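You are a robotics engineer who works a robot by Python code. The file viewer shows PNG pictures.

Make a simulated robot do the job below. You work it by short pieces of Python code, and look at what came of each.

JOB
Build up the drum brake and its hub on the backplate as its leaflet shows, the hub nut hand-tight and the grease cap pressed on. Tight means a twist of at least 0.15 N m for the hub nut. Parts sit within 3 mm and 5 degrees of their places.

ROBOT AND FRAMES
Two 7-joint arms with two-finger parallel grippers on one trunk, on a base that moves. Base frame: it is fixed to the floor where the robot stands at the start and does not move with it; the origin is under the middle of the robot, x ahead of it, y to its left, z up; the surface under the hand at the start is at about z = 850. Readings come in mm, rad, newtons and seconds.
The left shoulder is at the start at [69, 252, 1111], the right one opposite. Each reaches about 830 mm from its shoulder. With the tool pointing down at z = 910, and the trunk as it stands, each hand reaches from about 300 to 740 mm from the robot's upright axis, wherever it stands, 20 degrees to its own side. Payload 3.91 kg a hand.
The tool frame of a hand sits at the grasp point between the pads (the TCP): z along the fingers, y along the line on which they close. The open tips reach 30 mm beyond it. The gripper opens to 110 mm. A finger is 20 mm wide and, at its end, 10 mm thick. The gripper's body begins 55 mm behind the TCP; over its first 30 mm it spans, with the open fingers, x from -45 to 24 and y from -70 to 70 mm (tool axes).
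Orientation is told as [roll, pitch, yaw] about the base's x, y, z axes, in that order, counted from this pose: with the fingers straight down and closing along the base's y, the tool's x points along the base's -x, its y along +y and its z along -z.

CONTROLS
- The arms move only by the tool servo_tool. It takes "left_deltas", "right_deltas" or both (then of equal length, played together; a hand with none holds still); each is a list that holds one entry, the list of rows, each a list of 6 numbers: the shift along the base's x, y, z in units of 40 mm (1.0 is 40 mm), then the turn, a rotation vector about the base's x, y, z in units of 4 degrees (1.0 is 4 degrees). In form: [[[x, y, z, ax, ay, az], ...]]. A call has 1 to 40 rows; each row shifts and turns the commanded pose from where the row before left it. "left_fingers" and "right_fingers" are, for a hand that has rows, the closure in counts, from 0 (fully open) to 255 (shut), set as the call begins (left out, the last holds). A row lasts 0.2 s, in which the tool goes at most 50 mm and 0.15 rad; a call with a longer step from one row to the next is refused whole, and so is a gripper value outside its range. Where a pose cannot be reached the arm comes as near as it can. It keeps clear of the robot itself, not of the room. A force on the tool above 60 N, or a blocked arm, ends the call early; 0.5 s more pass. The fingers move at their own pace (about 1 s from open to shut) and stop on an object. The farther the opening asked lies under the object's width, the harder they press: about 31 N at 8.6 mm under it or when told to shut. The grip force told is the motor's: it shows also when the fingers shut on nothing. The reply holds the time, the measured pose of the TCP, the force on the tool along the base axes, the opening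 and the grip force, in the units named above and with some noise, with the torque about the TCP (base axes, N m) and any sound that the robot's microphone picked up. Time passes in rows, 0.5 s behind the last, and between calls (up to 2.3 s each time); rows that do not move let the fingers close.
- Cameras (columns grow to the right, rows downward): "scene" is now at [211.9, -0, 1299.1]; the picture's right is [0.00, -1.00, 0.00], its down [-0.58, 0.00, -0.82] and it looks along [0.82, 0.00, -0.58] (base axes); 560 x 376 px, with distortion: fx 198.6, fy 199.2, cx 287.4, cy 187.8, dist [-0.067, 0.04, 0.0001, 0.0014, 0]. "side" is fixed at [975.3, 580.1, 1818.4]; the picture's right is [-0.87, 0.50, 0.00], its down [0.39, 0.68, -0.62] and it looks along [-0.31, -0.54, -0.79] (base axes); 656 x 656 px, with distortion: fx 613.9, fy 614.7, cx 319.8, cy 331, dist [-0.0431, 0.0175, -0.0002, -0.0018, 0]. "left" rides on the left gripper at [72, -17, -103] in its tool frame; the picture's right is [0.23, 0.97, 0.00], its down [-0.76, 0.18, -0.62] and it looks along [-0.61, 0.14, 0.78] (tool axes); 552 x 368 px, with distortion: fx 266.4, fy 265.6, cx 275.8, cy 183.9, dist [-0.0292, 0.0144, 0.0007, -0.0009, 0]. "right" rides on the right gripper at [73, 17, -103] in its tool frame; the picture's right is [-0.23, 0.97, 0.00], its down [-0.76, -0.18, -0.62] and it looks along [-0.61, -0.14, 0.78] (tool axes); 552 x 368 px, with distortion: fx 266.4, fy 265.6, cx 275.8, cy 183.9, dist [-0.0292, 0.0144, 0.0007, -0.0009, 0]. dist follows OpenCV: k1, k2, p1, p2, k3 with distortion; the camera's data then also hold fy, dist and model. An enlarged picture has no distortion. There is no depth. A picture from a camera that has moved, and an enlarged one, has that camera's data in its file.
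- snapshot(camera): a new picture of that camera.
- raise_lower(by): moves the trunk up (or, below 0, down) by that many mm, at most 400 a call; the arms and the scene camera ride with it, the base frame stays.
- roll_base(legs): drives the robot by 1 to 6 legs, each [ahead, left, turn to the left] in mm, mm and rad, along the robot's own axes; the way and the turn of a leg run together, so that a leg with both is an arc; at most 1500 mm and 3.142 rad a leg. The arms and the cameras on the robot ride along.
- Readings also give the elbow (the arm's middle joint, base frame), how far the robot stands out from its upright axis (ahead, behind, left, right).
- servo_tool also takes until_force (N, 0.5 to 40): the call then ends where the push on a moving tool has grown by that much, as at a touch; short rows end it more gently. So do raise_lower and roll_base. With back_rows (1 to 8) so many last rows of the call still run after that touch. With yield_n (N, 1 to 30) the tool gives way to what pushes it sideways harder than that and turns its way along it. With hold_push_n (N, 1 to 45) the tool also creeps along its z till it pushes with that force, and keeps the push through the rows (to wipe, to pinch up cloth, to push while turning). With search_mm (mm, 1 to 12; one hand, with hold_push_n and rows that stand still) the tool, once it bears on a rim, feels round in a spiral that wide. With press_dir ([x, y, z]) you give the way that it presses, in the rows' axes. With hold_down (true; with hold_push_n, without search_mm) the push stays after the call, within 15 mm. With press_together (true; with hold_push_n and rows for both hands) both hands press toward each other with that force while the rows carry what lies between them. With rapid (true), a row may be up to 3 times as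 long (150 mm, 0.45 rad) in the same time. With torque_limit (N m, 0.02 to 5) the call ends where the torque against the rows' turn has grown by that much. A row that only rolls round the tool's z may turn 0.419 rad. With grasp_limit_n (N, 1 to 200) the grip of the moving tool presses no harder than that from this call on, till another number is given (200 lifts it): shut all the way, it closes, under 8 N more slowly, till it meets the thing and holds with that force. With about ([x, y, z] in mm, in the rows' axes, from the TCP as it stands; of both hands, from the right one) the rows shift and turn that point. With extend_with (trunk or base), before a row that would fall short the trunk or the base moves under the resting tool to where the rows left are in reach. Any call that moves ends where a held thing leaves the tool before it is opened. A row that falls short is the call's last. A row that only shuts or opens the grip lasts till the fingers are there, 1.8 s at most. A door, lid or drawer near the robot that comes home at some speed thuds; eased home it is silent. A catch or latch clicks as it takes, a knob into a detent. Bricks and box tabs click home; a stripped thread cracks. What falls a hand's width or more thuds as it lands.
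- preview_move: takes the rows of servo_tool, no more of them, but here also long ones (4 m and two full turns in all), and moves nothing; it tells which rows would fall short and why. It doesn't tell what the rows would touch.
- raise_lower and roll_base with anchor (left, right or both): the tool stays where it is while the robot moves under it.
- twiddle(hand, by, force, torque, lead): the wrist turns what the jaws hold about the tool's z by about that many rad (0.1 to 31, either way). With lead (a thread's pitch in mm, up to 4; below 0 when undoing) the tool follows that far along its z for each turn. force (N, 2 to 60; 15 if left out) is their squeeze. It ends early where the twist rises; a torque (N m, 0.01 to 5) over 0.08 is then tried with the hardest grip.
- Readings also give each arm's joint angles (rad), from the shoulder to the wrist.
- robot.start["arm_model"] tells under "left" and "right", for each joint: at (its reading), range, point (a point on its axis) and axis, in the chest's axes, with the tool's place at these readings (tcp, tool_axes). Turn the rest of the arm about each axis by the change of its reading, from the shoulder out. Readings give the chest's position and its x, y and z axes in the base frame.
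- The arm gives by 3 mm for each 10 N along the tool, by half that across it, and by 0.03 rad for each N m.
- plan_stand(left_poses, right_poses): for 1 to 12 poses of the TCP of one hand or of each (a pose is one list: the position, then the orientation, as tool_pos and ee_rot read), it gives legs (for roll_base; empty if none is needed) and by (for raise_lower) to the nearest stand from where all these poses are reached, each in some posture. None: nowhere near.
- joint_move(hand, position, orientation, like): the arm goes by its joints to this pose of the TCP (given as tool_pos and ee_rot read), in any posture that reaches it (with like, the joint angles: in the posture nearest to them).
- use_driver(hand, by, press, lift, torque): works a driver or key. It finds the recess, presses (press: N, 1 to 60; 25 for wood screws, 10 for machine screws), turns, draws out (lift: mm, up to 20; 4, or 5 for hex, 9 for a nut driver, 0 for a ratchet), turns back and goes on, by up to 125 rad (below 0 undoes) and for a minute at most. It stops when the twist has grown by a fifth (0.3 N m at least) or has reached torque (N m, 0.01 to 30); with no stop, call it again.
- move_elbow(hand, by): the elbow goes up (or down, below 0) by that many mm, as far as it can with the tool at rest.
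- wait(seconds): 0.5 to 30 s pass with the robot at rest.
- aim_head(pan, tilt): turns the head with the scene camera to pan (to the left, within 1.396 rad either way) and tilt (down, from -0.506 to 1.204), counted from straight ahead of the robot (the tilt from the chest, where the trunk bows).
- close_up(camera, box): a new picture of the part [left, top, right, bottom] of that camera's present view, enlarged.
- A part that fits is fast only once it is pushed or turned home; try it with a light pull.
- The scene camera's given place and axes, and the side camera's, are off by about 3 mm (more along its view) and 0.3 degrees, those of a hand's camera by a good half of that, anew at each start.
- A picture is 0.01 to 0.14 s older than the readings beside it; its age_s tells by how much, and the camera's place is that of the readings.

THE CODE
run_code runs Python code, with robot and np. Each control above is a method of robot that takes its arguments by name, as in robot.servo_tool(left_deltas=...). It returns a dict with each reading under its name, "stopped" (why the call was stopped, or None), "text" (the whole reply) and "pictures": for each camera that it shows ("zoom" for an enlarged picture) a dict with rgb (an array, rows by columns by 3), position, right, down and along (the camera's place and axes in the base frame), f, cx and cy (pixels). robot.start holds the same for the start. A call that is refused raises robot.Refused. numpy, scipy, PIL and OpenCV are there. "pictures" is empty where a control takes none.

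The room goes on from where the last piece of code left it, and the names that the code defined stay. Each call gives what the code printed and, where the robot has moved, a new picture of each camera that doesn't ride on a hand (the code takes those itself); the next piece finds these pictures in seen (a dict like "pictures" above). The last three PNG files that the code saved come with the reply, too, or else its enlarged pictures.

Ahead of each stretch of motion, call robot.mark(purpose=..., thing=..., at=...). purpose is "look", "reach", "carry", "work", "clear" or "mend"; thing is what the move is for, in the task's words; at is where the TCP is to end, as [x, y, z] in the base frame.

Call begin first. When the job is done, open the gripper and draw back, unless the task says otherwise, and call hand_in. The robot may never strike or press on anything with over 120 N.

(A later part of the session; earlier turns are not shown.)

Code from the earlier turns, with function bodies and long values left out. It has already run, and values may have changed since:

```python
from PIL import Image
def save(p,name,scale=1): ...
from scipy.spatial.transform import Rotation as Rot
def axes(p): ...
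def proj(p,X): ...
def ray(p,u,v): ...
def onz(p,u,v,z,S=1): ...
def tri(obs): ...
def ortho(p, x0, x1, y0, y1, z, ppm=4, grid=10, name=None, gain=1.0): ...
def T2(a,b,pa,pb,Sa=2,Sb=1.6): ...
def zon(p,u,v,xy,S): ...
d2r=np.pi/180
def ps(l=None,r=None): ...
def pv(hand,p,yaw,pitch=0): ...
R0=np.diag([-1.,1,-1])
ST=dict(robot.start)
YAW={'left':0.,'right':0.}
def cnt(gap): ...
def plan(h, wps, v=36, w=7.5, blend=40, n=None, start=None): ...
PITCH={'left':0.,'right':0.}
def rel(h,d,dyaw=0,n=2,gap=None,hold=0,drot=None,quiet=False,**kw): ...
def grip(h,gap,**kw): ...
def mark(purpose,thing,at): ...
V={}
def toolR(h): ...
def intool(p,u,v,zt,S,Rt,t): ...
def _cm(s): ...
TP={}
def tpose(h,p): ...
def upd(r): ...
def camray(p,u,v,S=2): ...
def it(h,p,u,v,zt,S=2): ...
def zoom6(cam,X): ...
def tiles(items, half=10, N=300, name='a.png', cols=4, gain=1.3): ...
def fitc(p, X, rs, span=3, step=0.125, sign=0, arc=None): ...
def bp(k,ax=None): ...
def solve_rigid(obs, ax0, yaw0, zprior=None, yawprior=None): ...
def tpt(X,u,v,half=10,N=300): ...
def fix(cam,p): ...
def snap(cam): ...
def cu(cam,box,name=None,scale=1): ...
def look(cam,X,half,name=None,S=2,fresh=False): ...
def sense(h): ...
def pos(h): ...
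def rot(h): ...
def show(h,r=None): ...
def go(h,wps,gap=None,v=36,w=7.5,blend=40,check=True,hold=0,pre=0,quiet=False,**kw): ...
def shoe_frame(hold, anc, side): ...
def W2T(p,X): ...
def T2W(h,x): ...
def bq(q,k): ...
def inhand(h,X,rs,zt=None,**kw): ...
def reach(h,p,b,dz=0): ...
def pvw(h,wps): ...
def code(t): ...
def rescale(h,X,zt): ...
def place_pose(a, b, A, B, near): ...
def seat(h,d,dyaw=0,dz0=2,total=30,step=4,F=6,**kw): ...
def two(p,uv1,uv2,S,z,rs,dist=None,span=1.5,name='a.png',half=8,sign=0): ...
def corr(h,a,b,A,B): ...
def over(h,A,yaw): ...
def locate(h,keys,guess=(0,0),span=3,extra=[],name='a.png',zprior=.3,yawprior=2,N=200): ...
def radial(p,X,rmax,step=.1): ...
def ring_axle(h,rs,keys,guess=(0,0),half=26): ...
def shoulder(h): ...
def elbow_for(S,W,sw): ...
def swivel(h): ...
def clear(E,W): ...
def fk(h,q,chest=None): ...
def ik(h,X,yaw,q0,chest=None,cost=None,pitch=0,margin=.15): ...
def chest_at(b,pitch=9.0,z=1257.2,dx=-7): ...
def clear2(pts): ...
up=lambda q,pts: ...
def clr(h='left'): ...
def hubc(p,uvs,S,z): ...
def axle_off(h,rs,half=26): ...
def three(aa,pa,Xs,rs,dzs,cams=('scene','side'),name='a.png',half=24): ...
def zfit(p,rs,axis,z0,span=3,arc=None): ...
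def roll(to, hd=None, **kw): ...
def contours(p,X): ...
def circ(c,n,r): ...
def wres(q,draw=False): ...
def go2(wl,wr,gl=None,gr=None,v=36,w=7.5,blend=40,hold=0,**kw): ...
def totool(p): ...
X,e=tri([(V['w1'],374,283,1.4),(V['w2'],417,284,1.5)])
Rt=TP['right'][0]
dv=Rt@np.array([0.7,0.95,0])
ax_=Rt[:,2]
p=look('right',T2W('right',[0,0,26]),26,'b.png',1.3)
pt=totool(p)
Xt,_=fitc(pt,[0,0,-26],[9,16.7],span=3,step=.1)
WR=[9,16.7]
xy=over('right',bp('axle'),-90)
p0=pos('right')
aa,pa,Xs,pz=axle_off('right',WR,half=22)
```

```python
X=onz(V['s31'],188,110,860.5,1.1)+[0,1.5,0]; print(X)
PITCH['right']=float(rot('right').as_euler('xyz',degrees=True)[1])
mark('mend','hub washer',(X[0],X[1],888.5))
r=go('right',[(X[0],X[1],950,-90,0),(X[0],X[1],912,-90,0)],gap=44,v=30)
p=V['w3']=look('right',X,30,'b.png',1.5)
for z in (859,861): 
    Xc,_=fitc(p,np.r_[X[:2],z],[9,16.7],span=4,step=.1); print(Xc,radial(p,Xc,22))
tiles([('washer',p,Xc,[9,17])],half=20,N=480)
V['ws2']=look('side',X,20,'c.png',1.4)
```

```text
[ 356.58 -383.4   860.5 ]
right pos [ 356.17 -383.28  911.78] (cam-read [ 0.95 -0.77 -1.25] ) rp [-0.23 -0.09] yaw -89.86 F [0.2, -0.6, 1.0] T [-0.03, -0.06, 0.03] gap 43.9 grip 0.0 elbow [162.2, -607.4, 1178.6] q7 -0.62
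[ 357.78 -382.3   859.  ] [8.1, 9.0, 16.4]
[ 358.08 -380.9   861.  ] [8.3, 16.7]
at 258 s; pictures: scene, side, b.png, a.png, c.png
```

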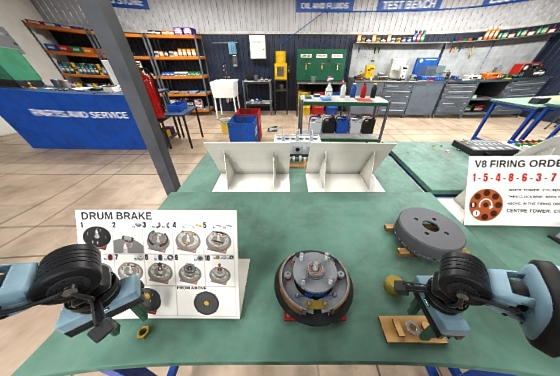

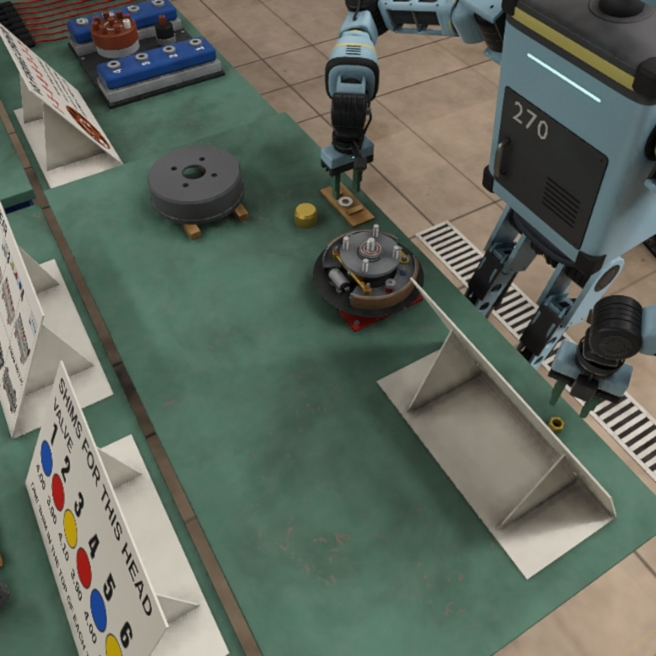

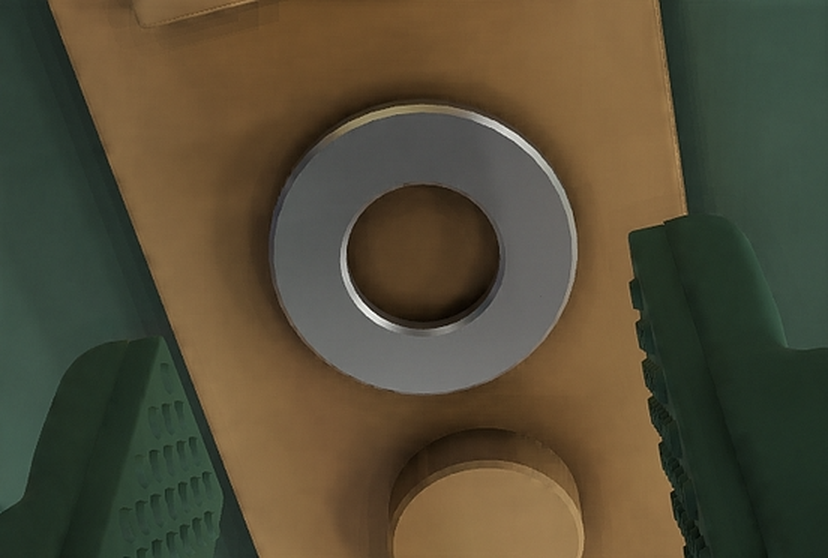

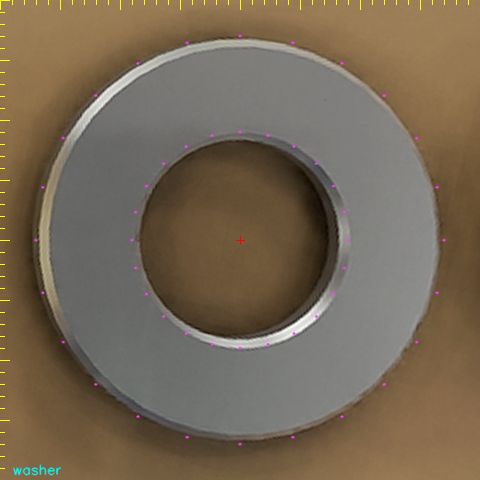

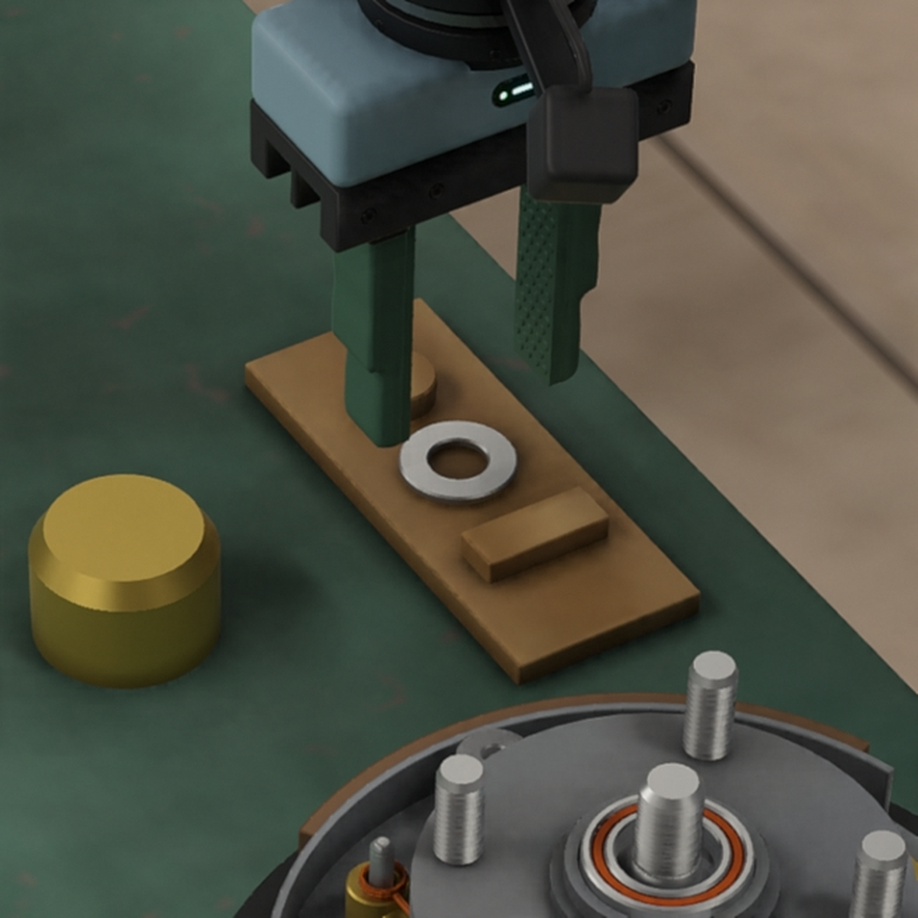

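```python
Xc,_=fitc(p,np.r_[X[:2],860],[9,16.6],span=4,step=.1); d=Xc-TP['right'][1]; print(d)
r=rel('right',[d[0],d[1],d[2]+30+1.5],n=3,gap=41,drot=-rot('right').apply([0,0,0]) - (rot('right')*Rot.from_euler('z',-YAW['right'],degrees=True)).as_rotvec()/d2r,quiet=True)
r=rel('right',[0,0,-8],n=6,until_force=1.5)
r=grip('right',0,grasp_limit_n=3)
def wlook(name='a.png',zt=27.8):
    p=look('right',T2W('right',[0,0,zt]),24); pt=totool(p); Xt,s_=fitc(pt,[0,0,-zt],[9,16.6],span=3,step=.1); print(Xt,round(float(s_),2),ST['right_finger_gap'],ST['right_gripper_force']); return ('t=%.1f'%ST['clock'],pt,Xt,[9,17])
T_=[wlook()]
r=rel('right',[0,0,4],n=2,hold=3); T_.append(wlook())
r=upd(robot.wait(seconds=3)); T_.append(wlook())
tiles(T_,half=21,N=400)
V['ws3']=look('side',X,20,'c.png',1.2)
```

```text
[  1.24   1.87 -51.15]
right pos [ 358.95 -381.4   887.79] (cam-read [ 0.9  -0.99 -1.42] ) rp [ 0.33 -0.1 ] yaw -89.80 F [0.3, -0.3, -0.4] T [-0.01, -0.02, 0.0] gap 41.4 grip 0.0 elbow [166.4, -605.9, 1168.1] q7 -0.61
  STOPPED: stopped in row 4 (right hand): the force on the tool changed by as much as was asked; the commanded pose now l
right pos [ 358.95 -381.49  887.84] (cam-read [ 0.91 -0.99 -1.33] ) rp [ 0.34 -0.1 ] yaw -89.80 F [1.1, 0.6, 0.7] T [-0.01, -0.01, 0.0] gap 33.4 grip 3.5 elbow [166.4, -605.9, 1168.1] q7 -0.61
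   {'right_mean force': [-0.11, -0.16, 0.05]}
[  1.1   0.  -27.8] 0.75 33.4 3.5
right pos [ 358.53 -380.63  892.57] (cam-read [-0.33 -1.27  1.14] ) rp [ 0.32 -0.12] yaw -89.79 F [-0.4, -0.1, -0.2] T [0.03, 0.0, 0.03] gap 33.4 grip 2.8 elbow [165.7, -604.7, 1169.1] q7 -0.61
   {'right_mean force': [-0.14, 0.36, -0.14]}
[  1.1  -0.1 -27.8] 0.77 33.4 2.8
[  1.1  -0.1 -27.8] 0.77 33.4 3.5
at 265 s; pictures: scene, side, a.png, c.png
```

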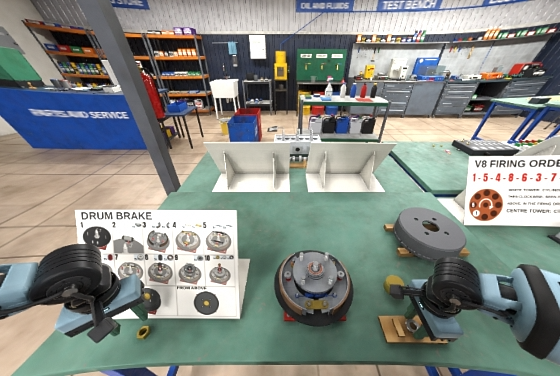

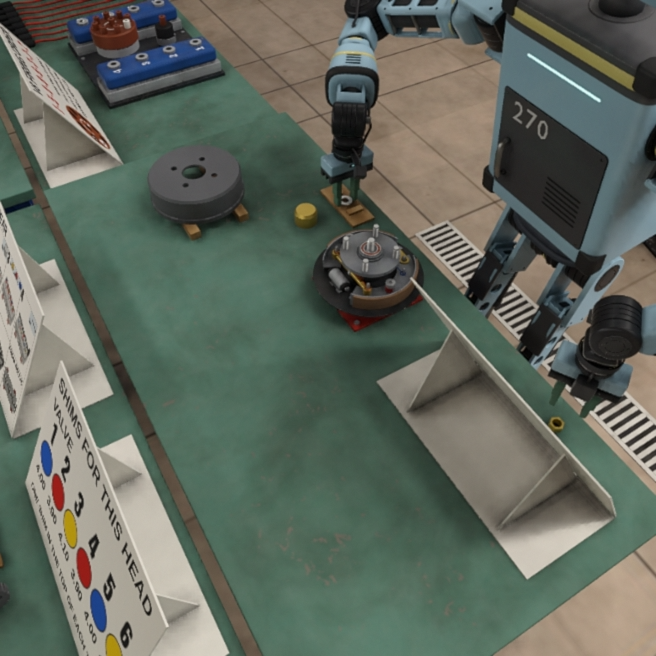

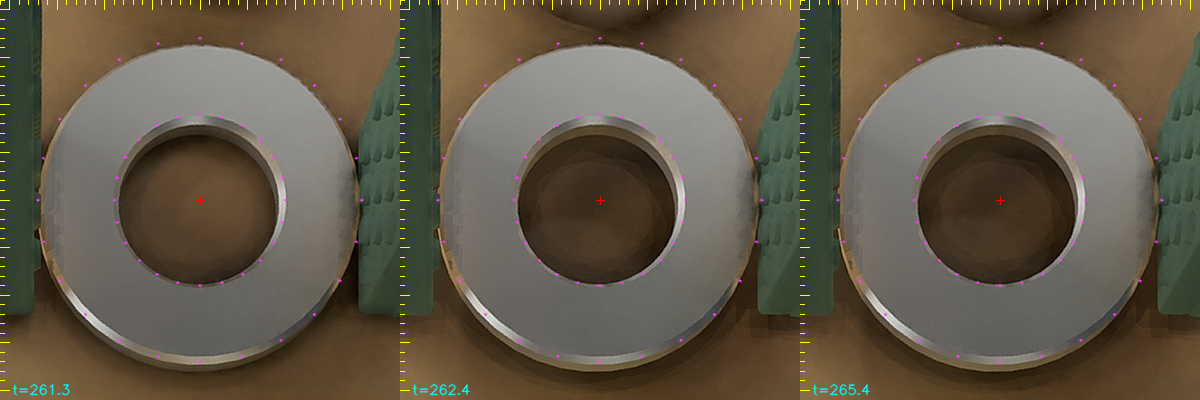

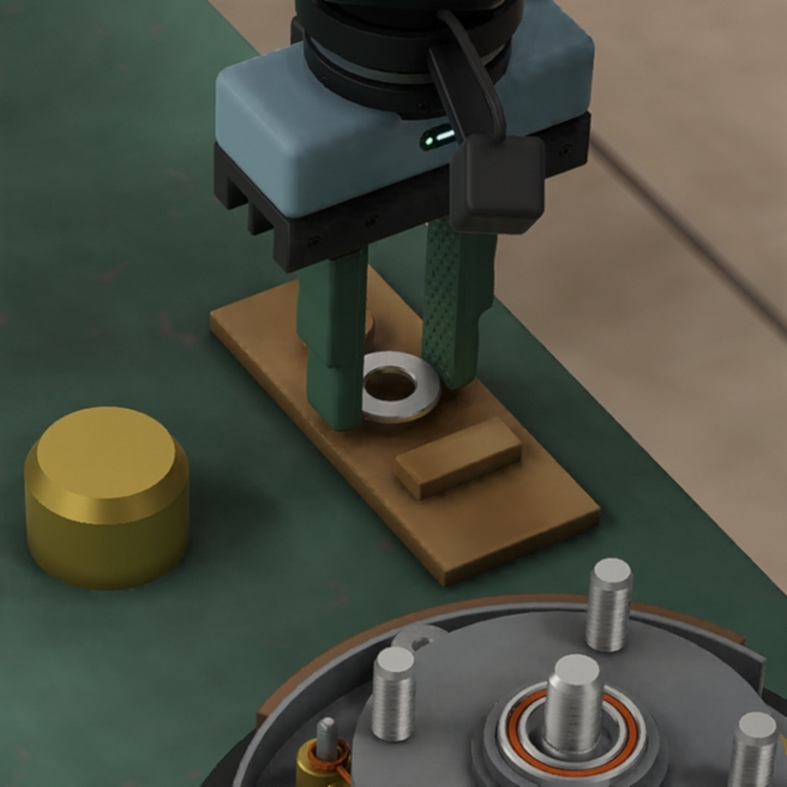

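```python
IH={'A':np.array([-.9,0,27.8])}; xy=over('right',bp('axle'),-90)
mark('carry','hub washer',(*xy,1001.5))
p0=pos('right')
r=go('right',[(p0[0],p0[1],935,-90),(440,-280,1042,-90)],v=20,blend=35)
T_=[wlook()]
assert not r['stopped'] and np.abs(T_[0][2][:2]-[1.1,-.1]).max()<.5
r=go('right',[(*xy,1044,-90),(*xy,1029,-90)],v=24,blend=12)
aa,pa,Xs,pz=axle_off('right',WR,half=22)
tiles([('washer',pa,aa,WR),('axle',pz,Xs,[5.85])],half=20,N=360)
V['s31']=look('side',bp((0,0,95)),30,'b.png',1.1)
```

```text
right pos [ 440.16 -280.36 1041.06] (cam-read [-2.08 -0.73 -0.29] ) rp [-0.31 -0.08] yaw -89.90 F [0.1, 0.3, -0.2] T [0.01, -0.03, 0.02] gap 33.4 grip 3.9 elbow [278.2, -537.8, 1182.9] q7 -0.47
[  1.1  -0.1 -27.8] 0.74 33.4 3.9
right pos [ 459.39 -126.23 1029.37] (cam-read [-0.23 -2.26 -0.26] ) rp [0.23 0.33] yaw -89.83 F [-0.8, -0.2, 0.5] T [-0.03, -0.07, -0.01] gap 33.4 grip 3.6 elbow [353.7, -415.0, 1183.7] q7 -0.25
slip [-0.4 -0.1 -0. ] axle - ring [ 0.74 -0.39 -7.14]
at 271 s; pictures: scene, side, a.png, b.png
```

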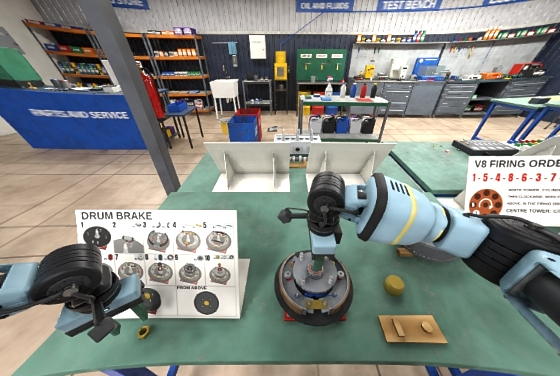

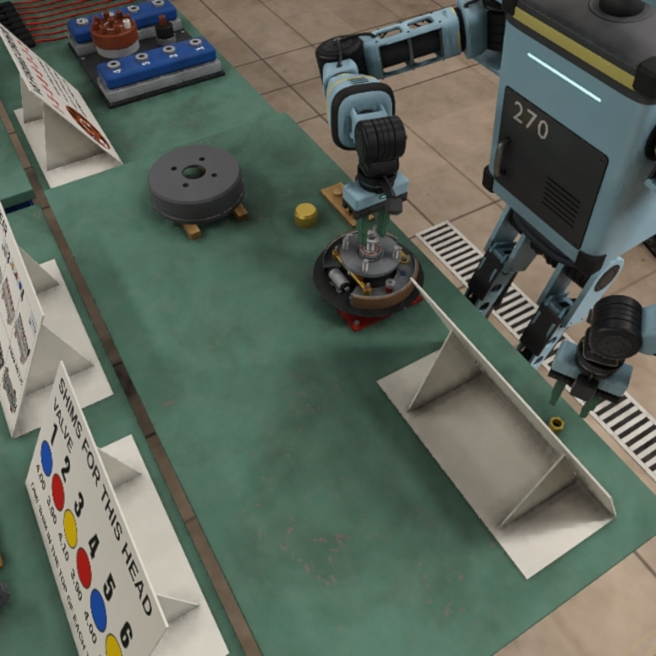

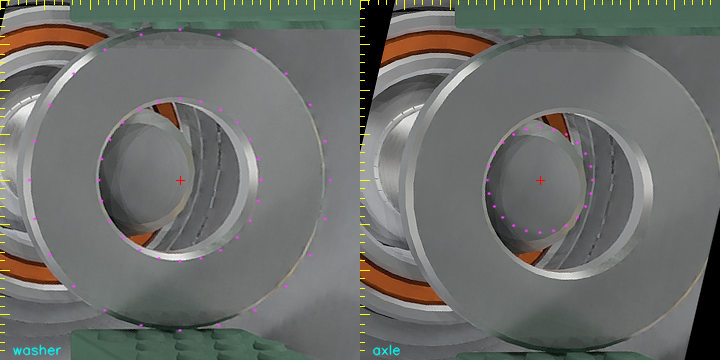

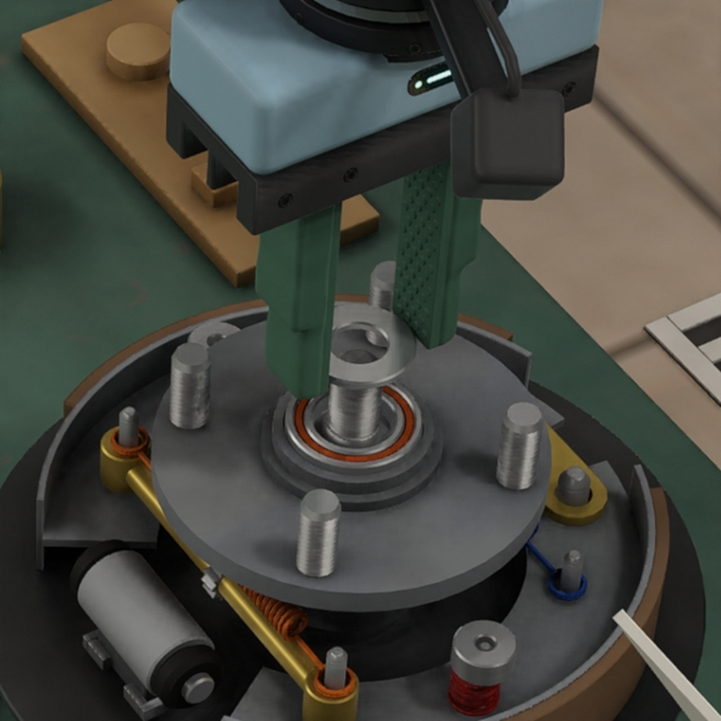

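```python
r=rel('right',[1.15,.6,-5],n=3,quiet=True)
W=T2W('right',IH['A']); pa=look('right',W,22); aa,_=fitc(pa,W,[8.35],span=1.5,step=.1,arc=np.arange(20,161,5)); aa2,_=fitc(pa,W,[9.1,16.4],span=1.5,step=.1)
pz=zoom6('right',bp('axle')); Xs,_=fitc(pz,np.r_[aa[:2],994.3],[5.85],span=2.5,step=.1,arc=np.arange(150,391,5)); print(Xs-aa,Xs-aa2)
tiles([('washer',pa,aa2,[9.1,16.4]),('axle',pz,Xs,[5.85]),('axle at washer axis',pz,np.r_[aa2[:2],994.3],[5.85])],half=13,N=400)
```

```text
[ 2.5  -1.2  -2.19] [ 2.6  -0.8  -2.19]
at 271 s; pictures: scene, side, a.png
```

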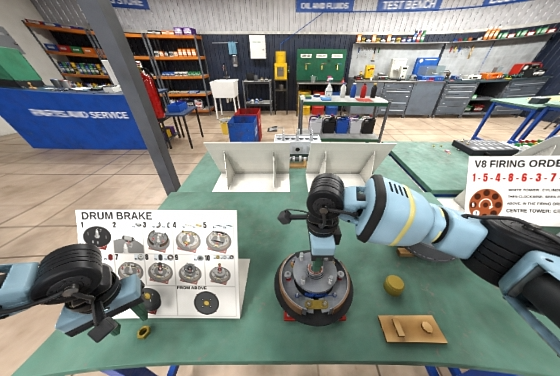

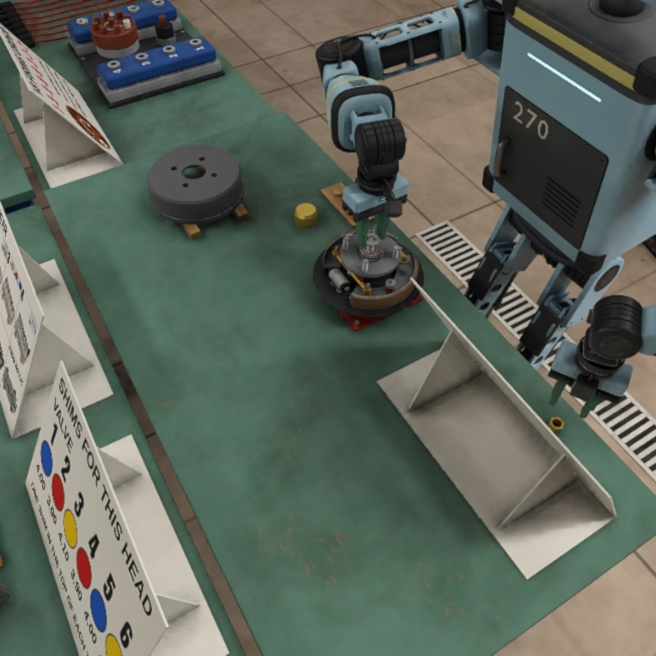

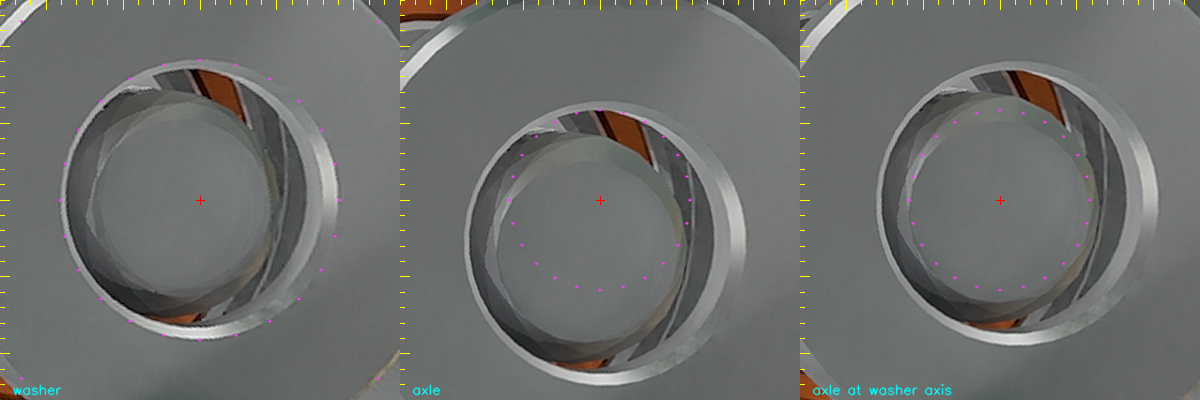

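```python
import inspect
print(pos('right'),rot('right'),pos('left'),rot('left'))
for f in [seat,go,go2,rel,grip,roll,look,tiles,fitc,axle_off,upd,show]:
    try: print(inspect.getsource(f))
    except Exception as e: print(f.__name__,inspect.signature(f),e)
print(ST.keys())
```

```text
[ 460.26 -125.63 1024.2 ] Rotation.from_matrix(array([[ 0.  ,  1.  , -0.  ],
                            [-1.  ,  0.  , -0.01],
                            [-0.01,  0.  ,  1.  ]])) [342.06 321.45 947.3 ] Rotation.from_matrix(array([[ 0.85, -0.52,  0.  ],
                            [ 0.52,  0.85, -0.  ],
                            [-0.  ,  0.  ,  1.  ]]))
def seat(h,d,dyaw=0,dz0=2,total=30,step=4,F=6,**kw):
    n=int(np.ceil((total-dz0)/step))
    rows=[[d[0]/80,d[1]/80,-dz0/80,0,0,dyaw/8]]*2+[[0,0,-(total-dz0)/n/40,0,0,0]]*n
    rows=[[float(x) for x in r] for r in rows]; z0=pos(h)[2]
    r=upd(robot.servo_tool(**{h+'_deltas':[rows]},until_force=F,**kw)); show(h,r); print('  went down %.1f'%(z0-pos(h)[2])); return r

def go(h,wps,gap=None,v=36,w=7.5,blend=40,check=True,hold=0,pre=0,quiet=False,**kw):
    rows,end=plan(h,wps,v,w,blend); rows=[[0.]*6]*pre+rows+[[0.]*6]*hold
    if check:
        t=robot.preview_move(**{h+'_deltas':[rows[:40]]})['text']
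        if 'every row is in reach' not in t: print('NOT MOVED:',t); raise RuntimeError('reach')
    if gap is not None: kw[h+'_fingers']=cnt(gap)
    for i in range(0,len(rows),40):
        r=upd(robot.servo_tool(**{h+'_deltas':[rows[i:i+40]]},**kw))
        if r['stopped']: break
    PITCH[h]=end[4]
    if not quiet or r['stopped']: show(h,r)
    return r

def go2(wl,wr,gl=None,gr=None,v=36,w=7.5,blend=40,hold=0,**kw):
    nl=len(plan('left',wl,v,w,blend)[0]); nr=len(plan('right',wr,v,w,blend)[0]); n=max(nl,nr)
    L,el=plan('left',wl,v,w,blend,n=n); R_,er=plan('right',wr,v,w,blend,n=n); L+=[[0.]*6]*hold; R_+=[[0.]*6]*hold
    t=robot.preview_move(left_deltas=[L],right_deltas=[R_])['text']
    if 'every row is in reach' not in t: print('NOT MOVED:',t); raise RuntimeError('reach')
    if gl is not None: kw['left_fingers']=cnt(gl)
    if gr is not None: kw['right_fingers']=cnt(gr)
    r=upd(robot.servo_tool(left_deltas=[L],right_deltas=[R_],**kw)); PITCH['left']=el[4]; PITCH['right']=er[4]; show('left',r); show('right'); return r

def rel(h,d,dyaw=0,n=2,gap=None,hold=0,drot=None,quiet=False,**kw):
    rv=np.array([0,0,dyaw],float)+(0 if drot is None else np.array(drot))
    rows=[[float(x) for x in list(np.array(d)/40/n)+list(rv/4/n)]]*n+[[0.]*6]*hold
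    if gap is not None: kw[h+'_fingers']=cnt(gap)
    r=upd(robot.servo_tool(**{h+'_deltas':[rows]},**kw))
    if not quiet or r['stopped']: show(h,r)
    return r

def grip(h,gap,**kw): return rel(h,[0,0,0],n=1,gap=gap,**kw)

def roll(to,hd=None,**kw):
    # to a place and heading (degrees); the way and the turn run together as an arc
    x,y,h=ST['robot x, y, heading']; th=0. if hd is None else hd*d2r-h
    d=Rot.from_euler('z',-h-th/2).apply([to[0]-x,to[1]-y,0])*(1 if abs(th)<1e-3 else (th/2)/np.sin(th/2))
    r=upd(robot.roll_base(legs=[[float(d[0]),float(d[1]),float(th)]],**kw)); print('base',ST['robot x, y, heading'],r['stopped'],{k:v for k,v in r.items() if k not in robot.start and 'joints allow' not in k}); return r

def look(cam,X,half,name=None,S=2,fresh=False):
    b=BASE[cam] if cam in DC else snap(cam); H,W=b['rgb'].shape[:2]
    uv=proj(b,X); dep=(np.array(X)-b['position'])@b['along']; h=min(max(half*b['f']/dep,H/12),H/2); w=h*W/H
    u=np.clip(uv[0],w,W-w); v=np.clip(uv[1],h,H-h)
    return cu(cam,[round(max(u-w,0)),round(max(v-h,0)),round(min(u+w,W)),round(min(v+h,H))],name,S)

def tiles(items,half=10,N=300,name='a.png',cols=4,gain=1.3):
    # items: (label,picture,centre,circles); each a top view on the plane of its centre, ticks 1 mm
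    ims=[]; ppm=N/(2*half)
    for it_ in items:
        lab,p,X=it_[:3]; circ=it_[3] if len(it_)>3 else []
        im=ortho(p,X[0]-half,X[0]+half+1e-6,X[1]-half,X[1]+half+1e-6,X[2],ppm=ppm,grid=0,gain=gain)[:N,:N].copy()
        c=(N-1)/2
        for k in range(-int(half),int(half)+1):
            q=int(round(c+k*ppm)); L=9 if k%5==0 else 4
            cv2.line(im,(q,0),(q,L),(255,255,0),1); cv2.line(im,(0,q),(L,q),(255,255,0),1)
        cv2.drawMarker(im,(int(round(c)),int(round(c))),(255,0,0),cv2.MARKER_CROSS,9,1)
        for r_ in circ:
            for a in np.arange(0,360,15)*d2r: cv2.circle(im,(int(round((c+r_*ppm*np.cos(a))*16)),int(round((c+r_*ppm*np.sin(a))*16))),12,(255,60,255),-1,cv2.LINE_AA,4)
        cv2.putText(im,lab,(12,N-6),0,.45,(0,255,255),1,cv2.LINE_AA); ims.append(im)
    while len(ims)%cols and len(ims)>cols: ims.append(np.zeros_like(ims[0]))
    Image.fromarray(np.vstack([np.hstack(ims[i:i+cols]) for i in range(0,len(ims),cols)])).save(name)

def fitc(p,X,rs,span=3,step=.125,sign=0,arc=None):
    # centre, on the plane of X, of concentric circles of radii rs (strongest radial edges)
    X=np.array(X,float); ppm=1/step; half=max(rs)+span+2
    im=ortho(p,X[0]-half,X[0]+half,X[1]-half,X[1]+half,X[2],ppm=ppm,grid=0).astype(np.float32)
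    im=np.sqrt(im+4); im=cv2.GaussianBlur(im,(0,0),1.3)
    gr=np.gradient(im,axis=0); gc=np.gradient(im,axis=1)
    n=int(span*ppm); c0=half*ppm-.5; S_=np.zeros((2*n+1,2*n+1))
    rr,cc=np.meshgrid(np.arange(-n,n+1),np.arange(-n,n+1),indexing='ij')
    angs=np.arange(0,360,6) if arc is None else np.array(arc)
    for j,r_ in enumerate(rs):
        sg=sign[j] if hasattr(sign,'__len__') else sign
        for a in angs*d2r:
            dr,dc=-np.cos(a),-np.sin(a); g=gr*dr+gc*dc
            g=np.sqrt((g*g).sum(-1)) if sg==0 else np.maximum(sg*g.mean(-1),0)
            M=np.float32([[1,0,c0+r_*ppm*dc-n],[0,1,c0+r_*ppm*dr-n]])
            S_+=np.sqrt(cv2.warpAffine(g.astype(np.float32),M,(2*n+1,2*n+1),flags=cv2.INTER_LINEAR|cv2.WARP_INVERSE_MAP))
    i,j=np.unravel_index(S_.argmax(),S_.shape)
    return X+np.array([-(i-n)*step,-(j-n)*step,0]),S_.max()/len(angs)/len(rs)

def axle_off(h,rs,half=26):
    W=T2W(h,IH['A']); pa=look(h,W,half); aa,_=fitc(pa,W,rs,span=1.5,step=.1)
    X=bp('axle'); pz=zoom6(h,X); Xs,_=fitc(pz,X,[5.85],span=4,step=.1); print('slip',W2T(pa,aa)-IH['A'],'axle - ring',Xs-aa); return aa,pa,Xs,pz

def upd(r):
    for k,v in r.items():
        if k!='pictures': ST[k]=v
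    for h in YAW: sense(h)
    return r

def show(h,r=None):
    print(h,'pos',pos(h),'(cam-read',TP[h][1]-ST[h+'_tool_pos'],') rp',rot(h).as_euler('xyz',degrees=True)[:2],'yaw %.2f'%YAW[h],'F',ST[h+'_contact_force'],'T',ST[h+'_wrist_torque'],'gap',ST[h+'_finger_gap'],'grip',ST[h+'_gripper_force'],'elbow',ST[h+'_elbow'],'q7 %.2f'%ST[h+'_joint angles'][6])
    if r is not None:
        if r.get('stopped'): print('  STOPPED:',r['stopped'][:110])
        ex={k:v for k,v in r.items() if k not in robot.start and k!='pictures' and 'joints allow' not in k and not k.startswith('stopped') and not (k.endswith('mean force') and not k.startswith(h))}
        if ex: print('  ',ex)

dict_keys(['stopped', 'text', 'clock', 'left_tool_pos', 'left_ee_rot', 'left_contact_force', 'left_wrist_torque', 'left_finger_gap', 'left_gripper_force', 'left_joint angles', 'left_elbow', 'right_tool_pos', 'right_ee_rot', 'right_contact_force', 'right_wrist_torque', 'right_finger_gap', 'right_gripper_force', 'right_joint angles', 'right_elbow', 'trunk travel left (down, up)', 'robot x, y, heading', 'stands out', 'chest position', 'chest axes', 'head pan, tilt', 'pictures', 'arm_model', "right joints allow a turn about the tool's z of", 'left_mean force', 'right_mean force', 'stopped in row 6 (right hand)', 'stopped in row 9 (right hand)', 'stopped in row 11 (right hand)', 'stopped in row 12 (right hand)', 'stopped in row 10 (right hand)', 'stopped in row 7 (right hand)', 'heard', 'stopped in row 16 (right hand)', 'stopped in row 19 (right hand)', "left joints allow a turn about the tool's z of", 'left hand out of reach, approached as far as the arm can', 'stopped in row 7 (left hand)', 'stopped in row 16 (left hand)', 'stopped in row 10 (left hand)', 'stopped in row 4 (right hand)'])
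at 271 s; pictures: none, as the robot has not moved
```

```python
mark('carry','washer',[460.3,-125.4,1001.5])
r=seat('right',(-.15,.2),0,dz0=.5,total=26,step=2,F=2)
pz=look('right',[459.6,-127.2,975],45,'a.png',S=1.6)
```

```text
right pos [ 460.27 -125.22 1018.43] (cam-read [ 0.13 -0.04 -0.74] ) rp [0.26 0.48] yaw -89.92 F [0.3, -0.2, -0.7] T [0.02, 0.01, 0.03] gap 33.3 grip 3.7 elbow [351.8, -414.4, 1178.2] q7 -0.26
  STOPPED: stopped in row 7 (right hand): the force on the tool changed by as much as was asked; the commanded pose now l
  went down 5.8
at 273 s; pictures: scene, side, a.png
```

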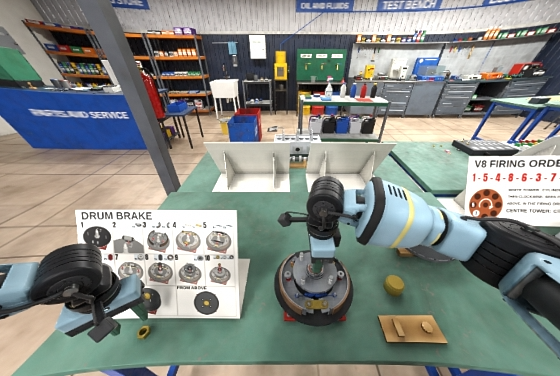

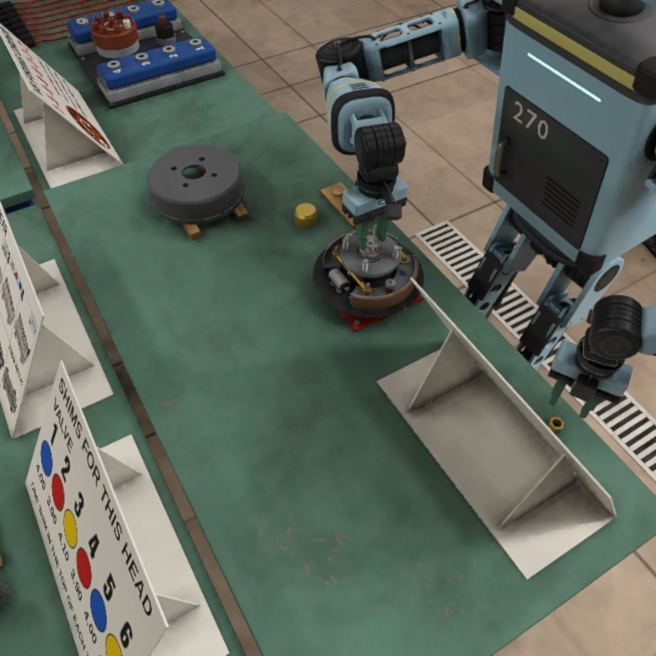

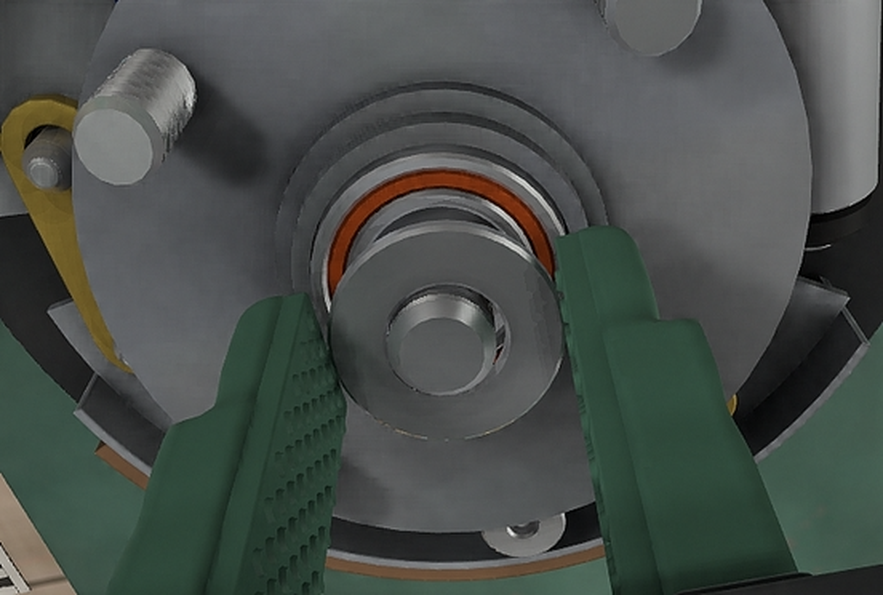

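```python
print(ST['text'][-900:])
W=T2W('right',IH['A']); print(W)
pz=zoom6('right',[459.6,-127.2,991]); 
Xs,_=fitc(pz,[459.6,-127.2,994.3],[5.85],span=3,step=.1); print(Xs)
pa=look('right',W,26)
for z in [989.5,990.5,991.5,992.5]:
    a,s=fitc(pa,[W[0],W[1],z],[17],span=2,step=.1); b,s2=fitc(pa,[W[0],W[1],z],[8.35],span=2,step=.1); print(z,a,s,b,s2)
save(pz,'a.png',2) if False else None
pz=zoom6('right',[459.6,-127.2,991]); Image.fromarray(pz['rgb']).resize((1104,736),Image.LANCZOS).save('a.png')
ps=look('side',[459.6,-127.2,985],50,'b.png',S=1.2)
```

```text
1.381, -2.124, 2.215, -1.815, 1.218, -1.724]
left_elbow: [135.6, 522.8, 1251.1]
right_tool_pos: [460.2, -125.2, 1018.8]
right_ee_rot: [0.005, 0.009, -1.571]
right_contact_force: [0.3, -0.2, -0.7]
right_wrist_torque: [0.02, 0.01, 0.03]
right_finger_gap: 33.3
right_gripper_force: 3.7
right_joint angles: [1.452, 0.428, -1.381, 1.777, -1.796, 1.684, -0.257]
right_elbow: [351.8, -414.4, 1178.2]
right joints allow a turn about the tool's z of: [3.316, -2.793]
trunk travel left (down, up): [-508.0, 6.0]
robot x, y, heading: [37.1, -54.5, 0.003]
stands out: [476.0, 280.0, 646.0, 428.0]
chest position: [26.8, -53.5, 1257.7]
chest axes: [[0.9889, 0.0043, -0.1484], [-0.0044, 1.0, 0.0], [0.1484, 0.0006, 0.9889]]
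head pan, tilt: [0.0, 0.614]
stopped in row 7 (right hand): the force on the tool changed by as much as was asked; the commanded pose now lies on the row's line, as far along as the tool got
[ 460.44 -125.92  990.26]
[ 459.9 -125.9  994.3]
989.5 [ 460.54 -126.12  989.5 ] 0.7891449776788553 [ 460.44 -125.92  989.5 ] 0.738421692699194
990.5 [ 460.94 -125.12  990.5 ] 0.7861471379796664 [ 460.64 -125.52  990.5 ] 0.7518530158946911
991.5 [ 460.94 -124.72  991.5 ] 0.8403019579748313 [ 460.74 -125.02  991.5 ] 0.7771826992432277
992.5 [ 460.84 -124.12  992.5 ] 0.8321143805980682 [ 460.84 -124.62  992.5 ] 0.7948392122983933
at 273 s; pictures: a.png, b.png
```

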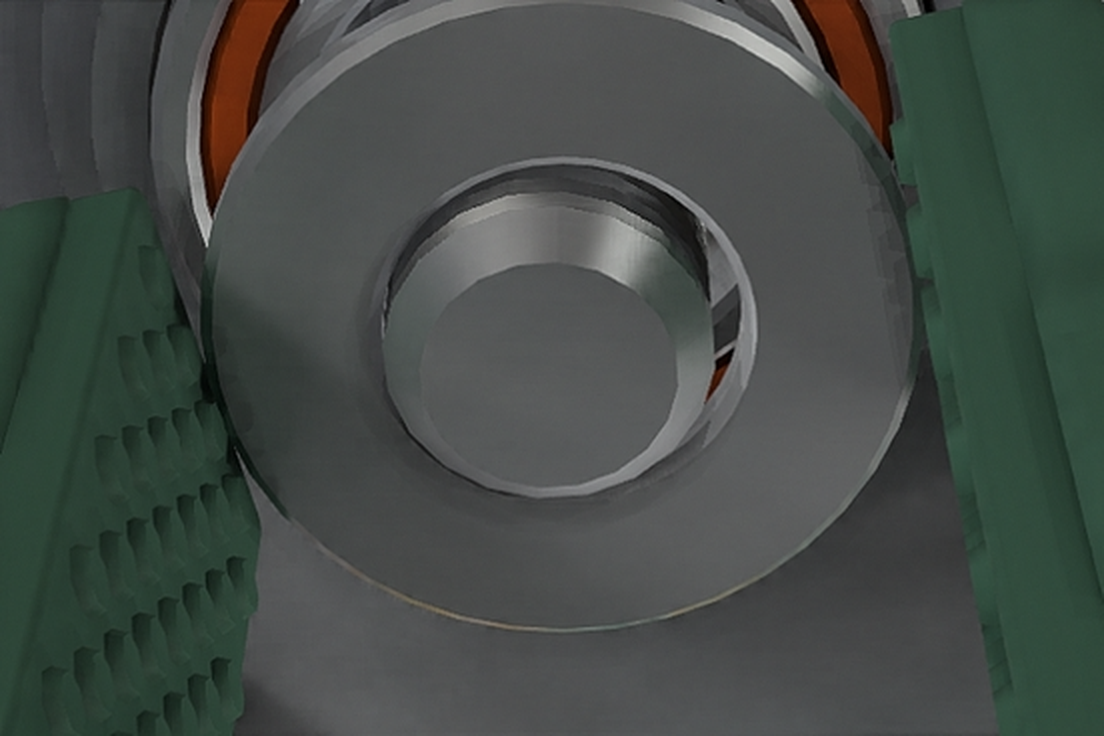

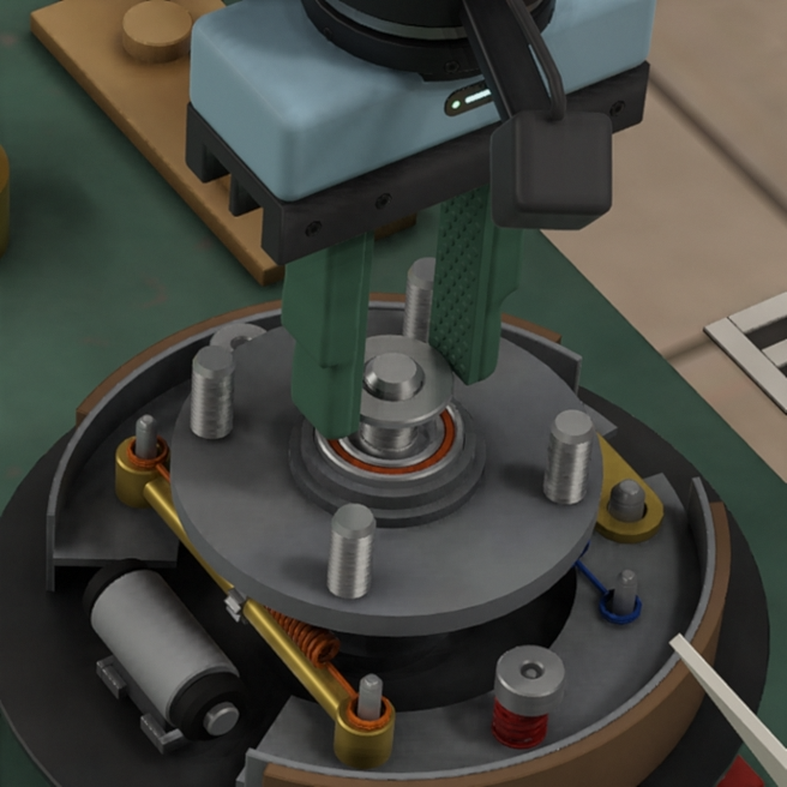

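```python
r=seat('right',(-.7,-.5),0,dz0=.3,total=20,step=2,F=2.5)
pz=look('right',[459.6,-127.2,975],32,'a.png',S=1.6)
ps=look('side',[459.6,-127.2,980],50,'b.png',S=1.2)
```

```text
right pos [ 459.57 -125.59 1002.57] (cam-read [-1.07 -0.37 -0.66] ) rp [0.19 0.36] yaw -89.79 F [0.7, 0.6, 0.3] T [0.02, 0.01, 0.03] gap 33.3 grip 3.8 elbow [352.3, -418.1, 1172.7] q7 -0.27
  STOPPED: stopped in row 12 (right hand): the force on the tool changed by as much as was asked; the commanded pose now 
  went down 15.9
at 276 s; pictures: scene, side, a.png, b.png
```

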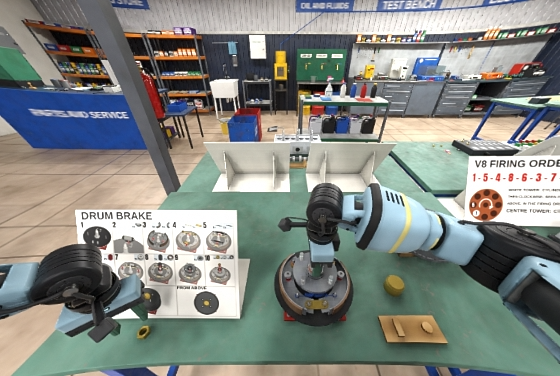

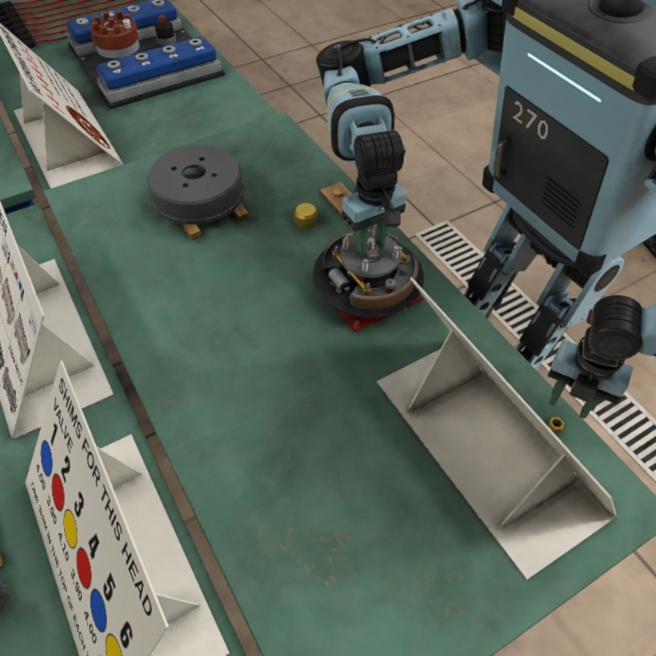

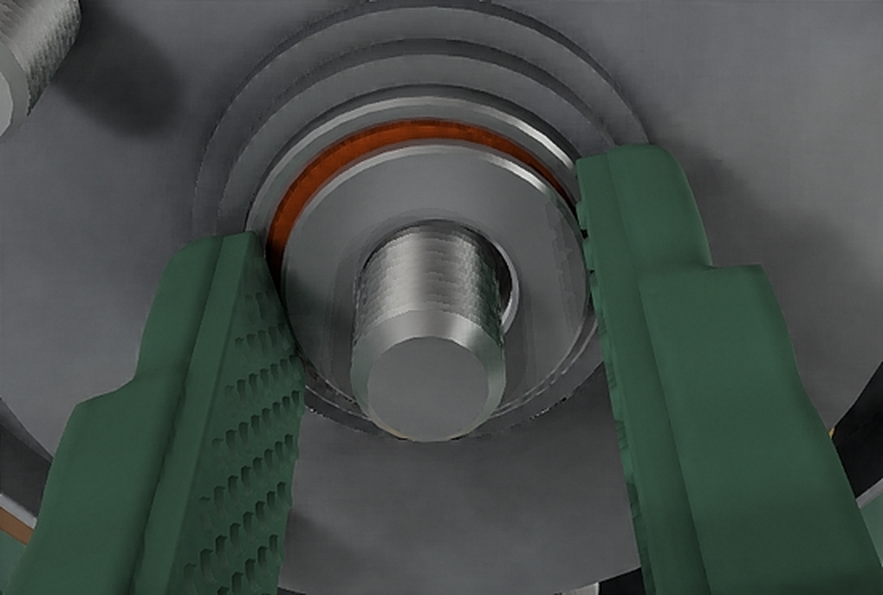

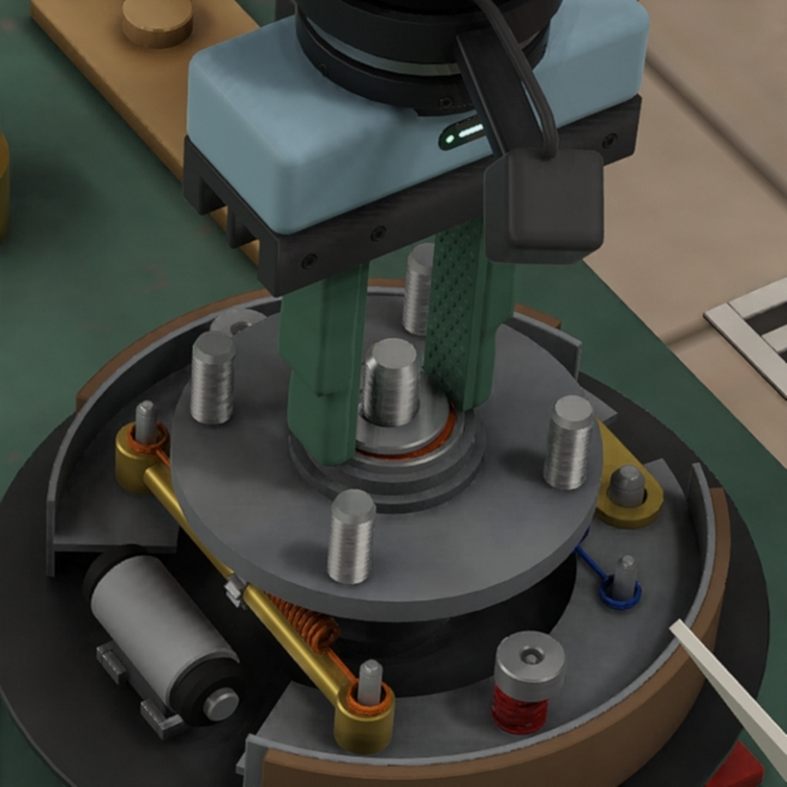

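```python
mark('clear','washer',[459.6,-125.6,1040])
grip('right',42,quiet=True)
pw=look('right',[459.6,-127.2,975],32,'a.png',S=1.4)
print(ST['right_finger_gap'])
snap('left'); 
pn=look('left',[342,321,860],26,'b.png',S=1.6); V['n1']=pn
for z in [862,863,864,865]:
    print(z,fitc(pn,[342,321,z],[8.2],span=3,step=.1))
```

```text
41.5
862 (array([344.7, 319.8, 862. ]), np.float64(1.0098542486627897))
863 (array([344.4, 319.5, 863. ]), np.float64(1.0516924108068149))
864 (array([344.1, 319.2, 864. ]), np.float64(1.0500298475225767))
865 (array([343.8, 319. , 865. ]), np.float64(1.008870044350624))
at 277 s; pictures: scene, side, a.png, b.png
```

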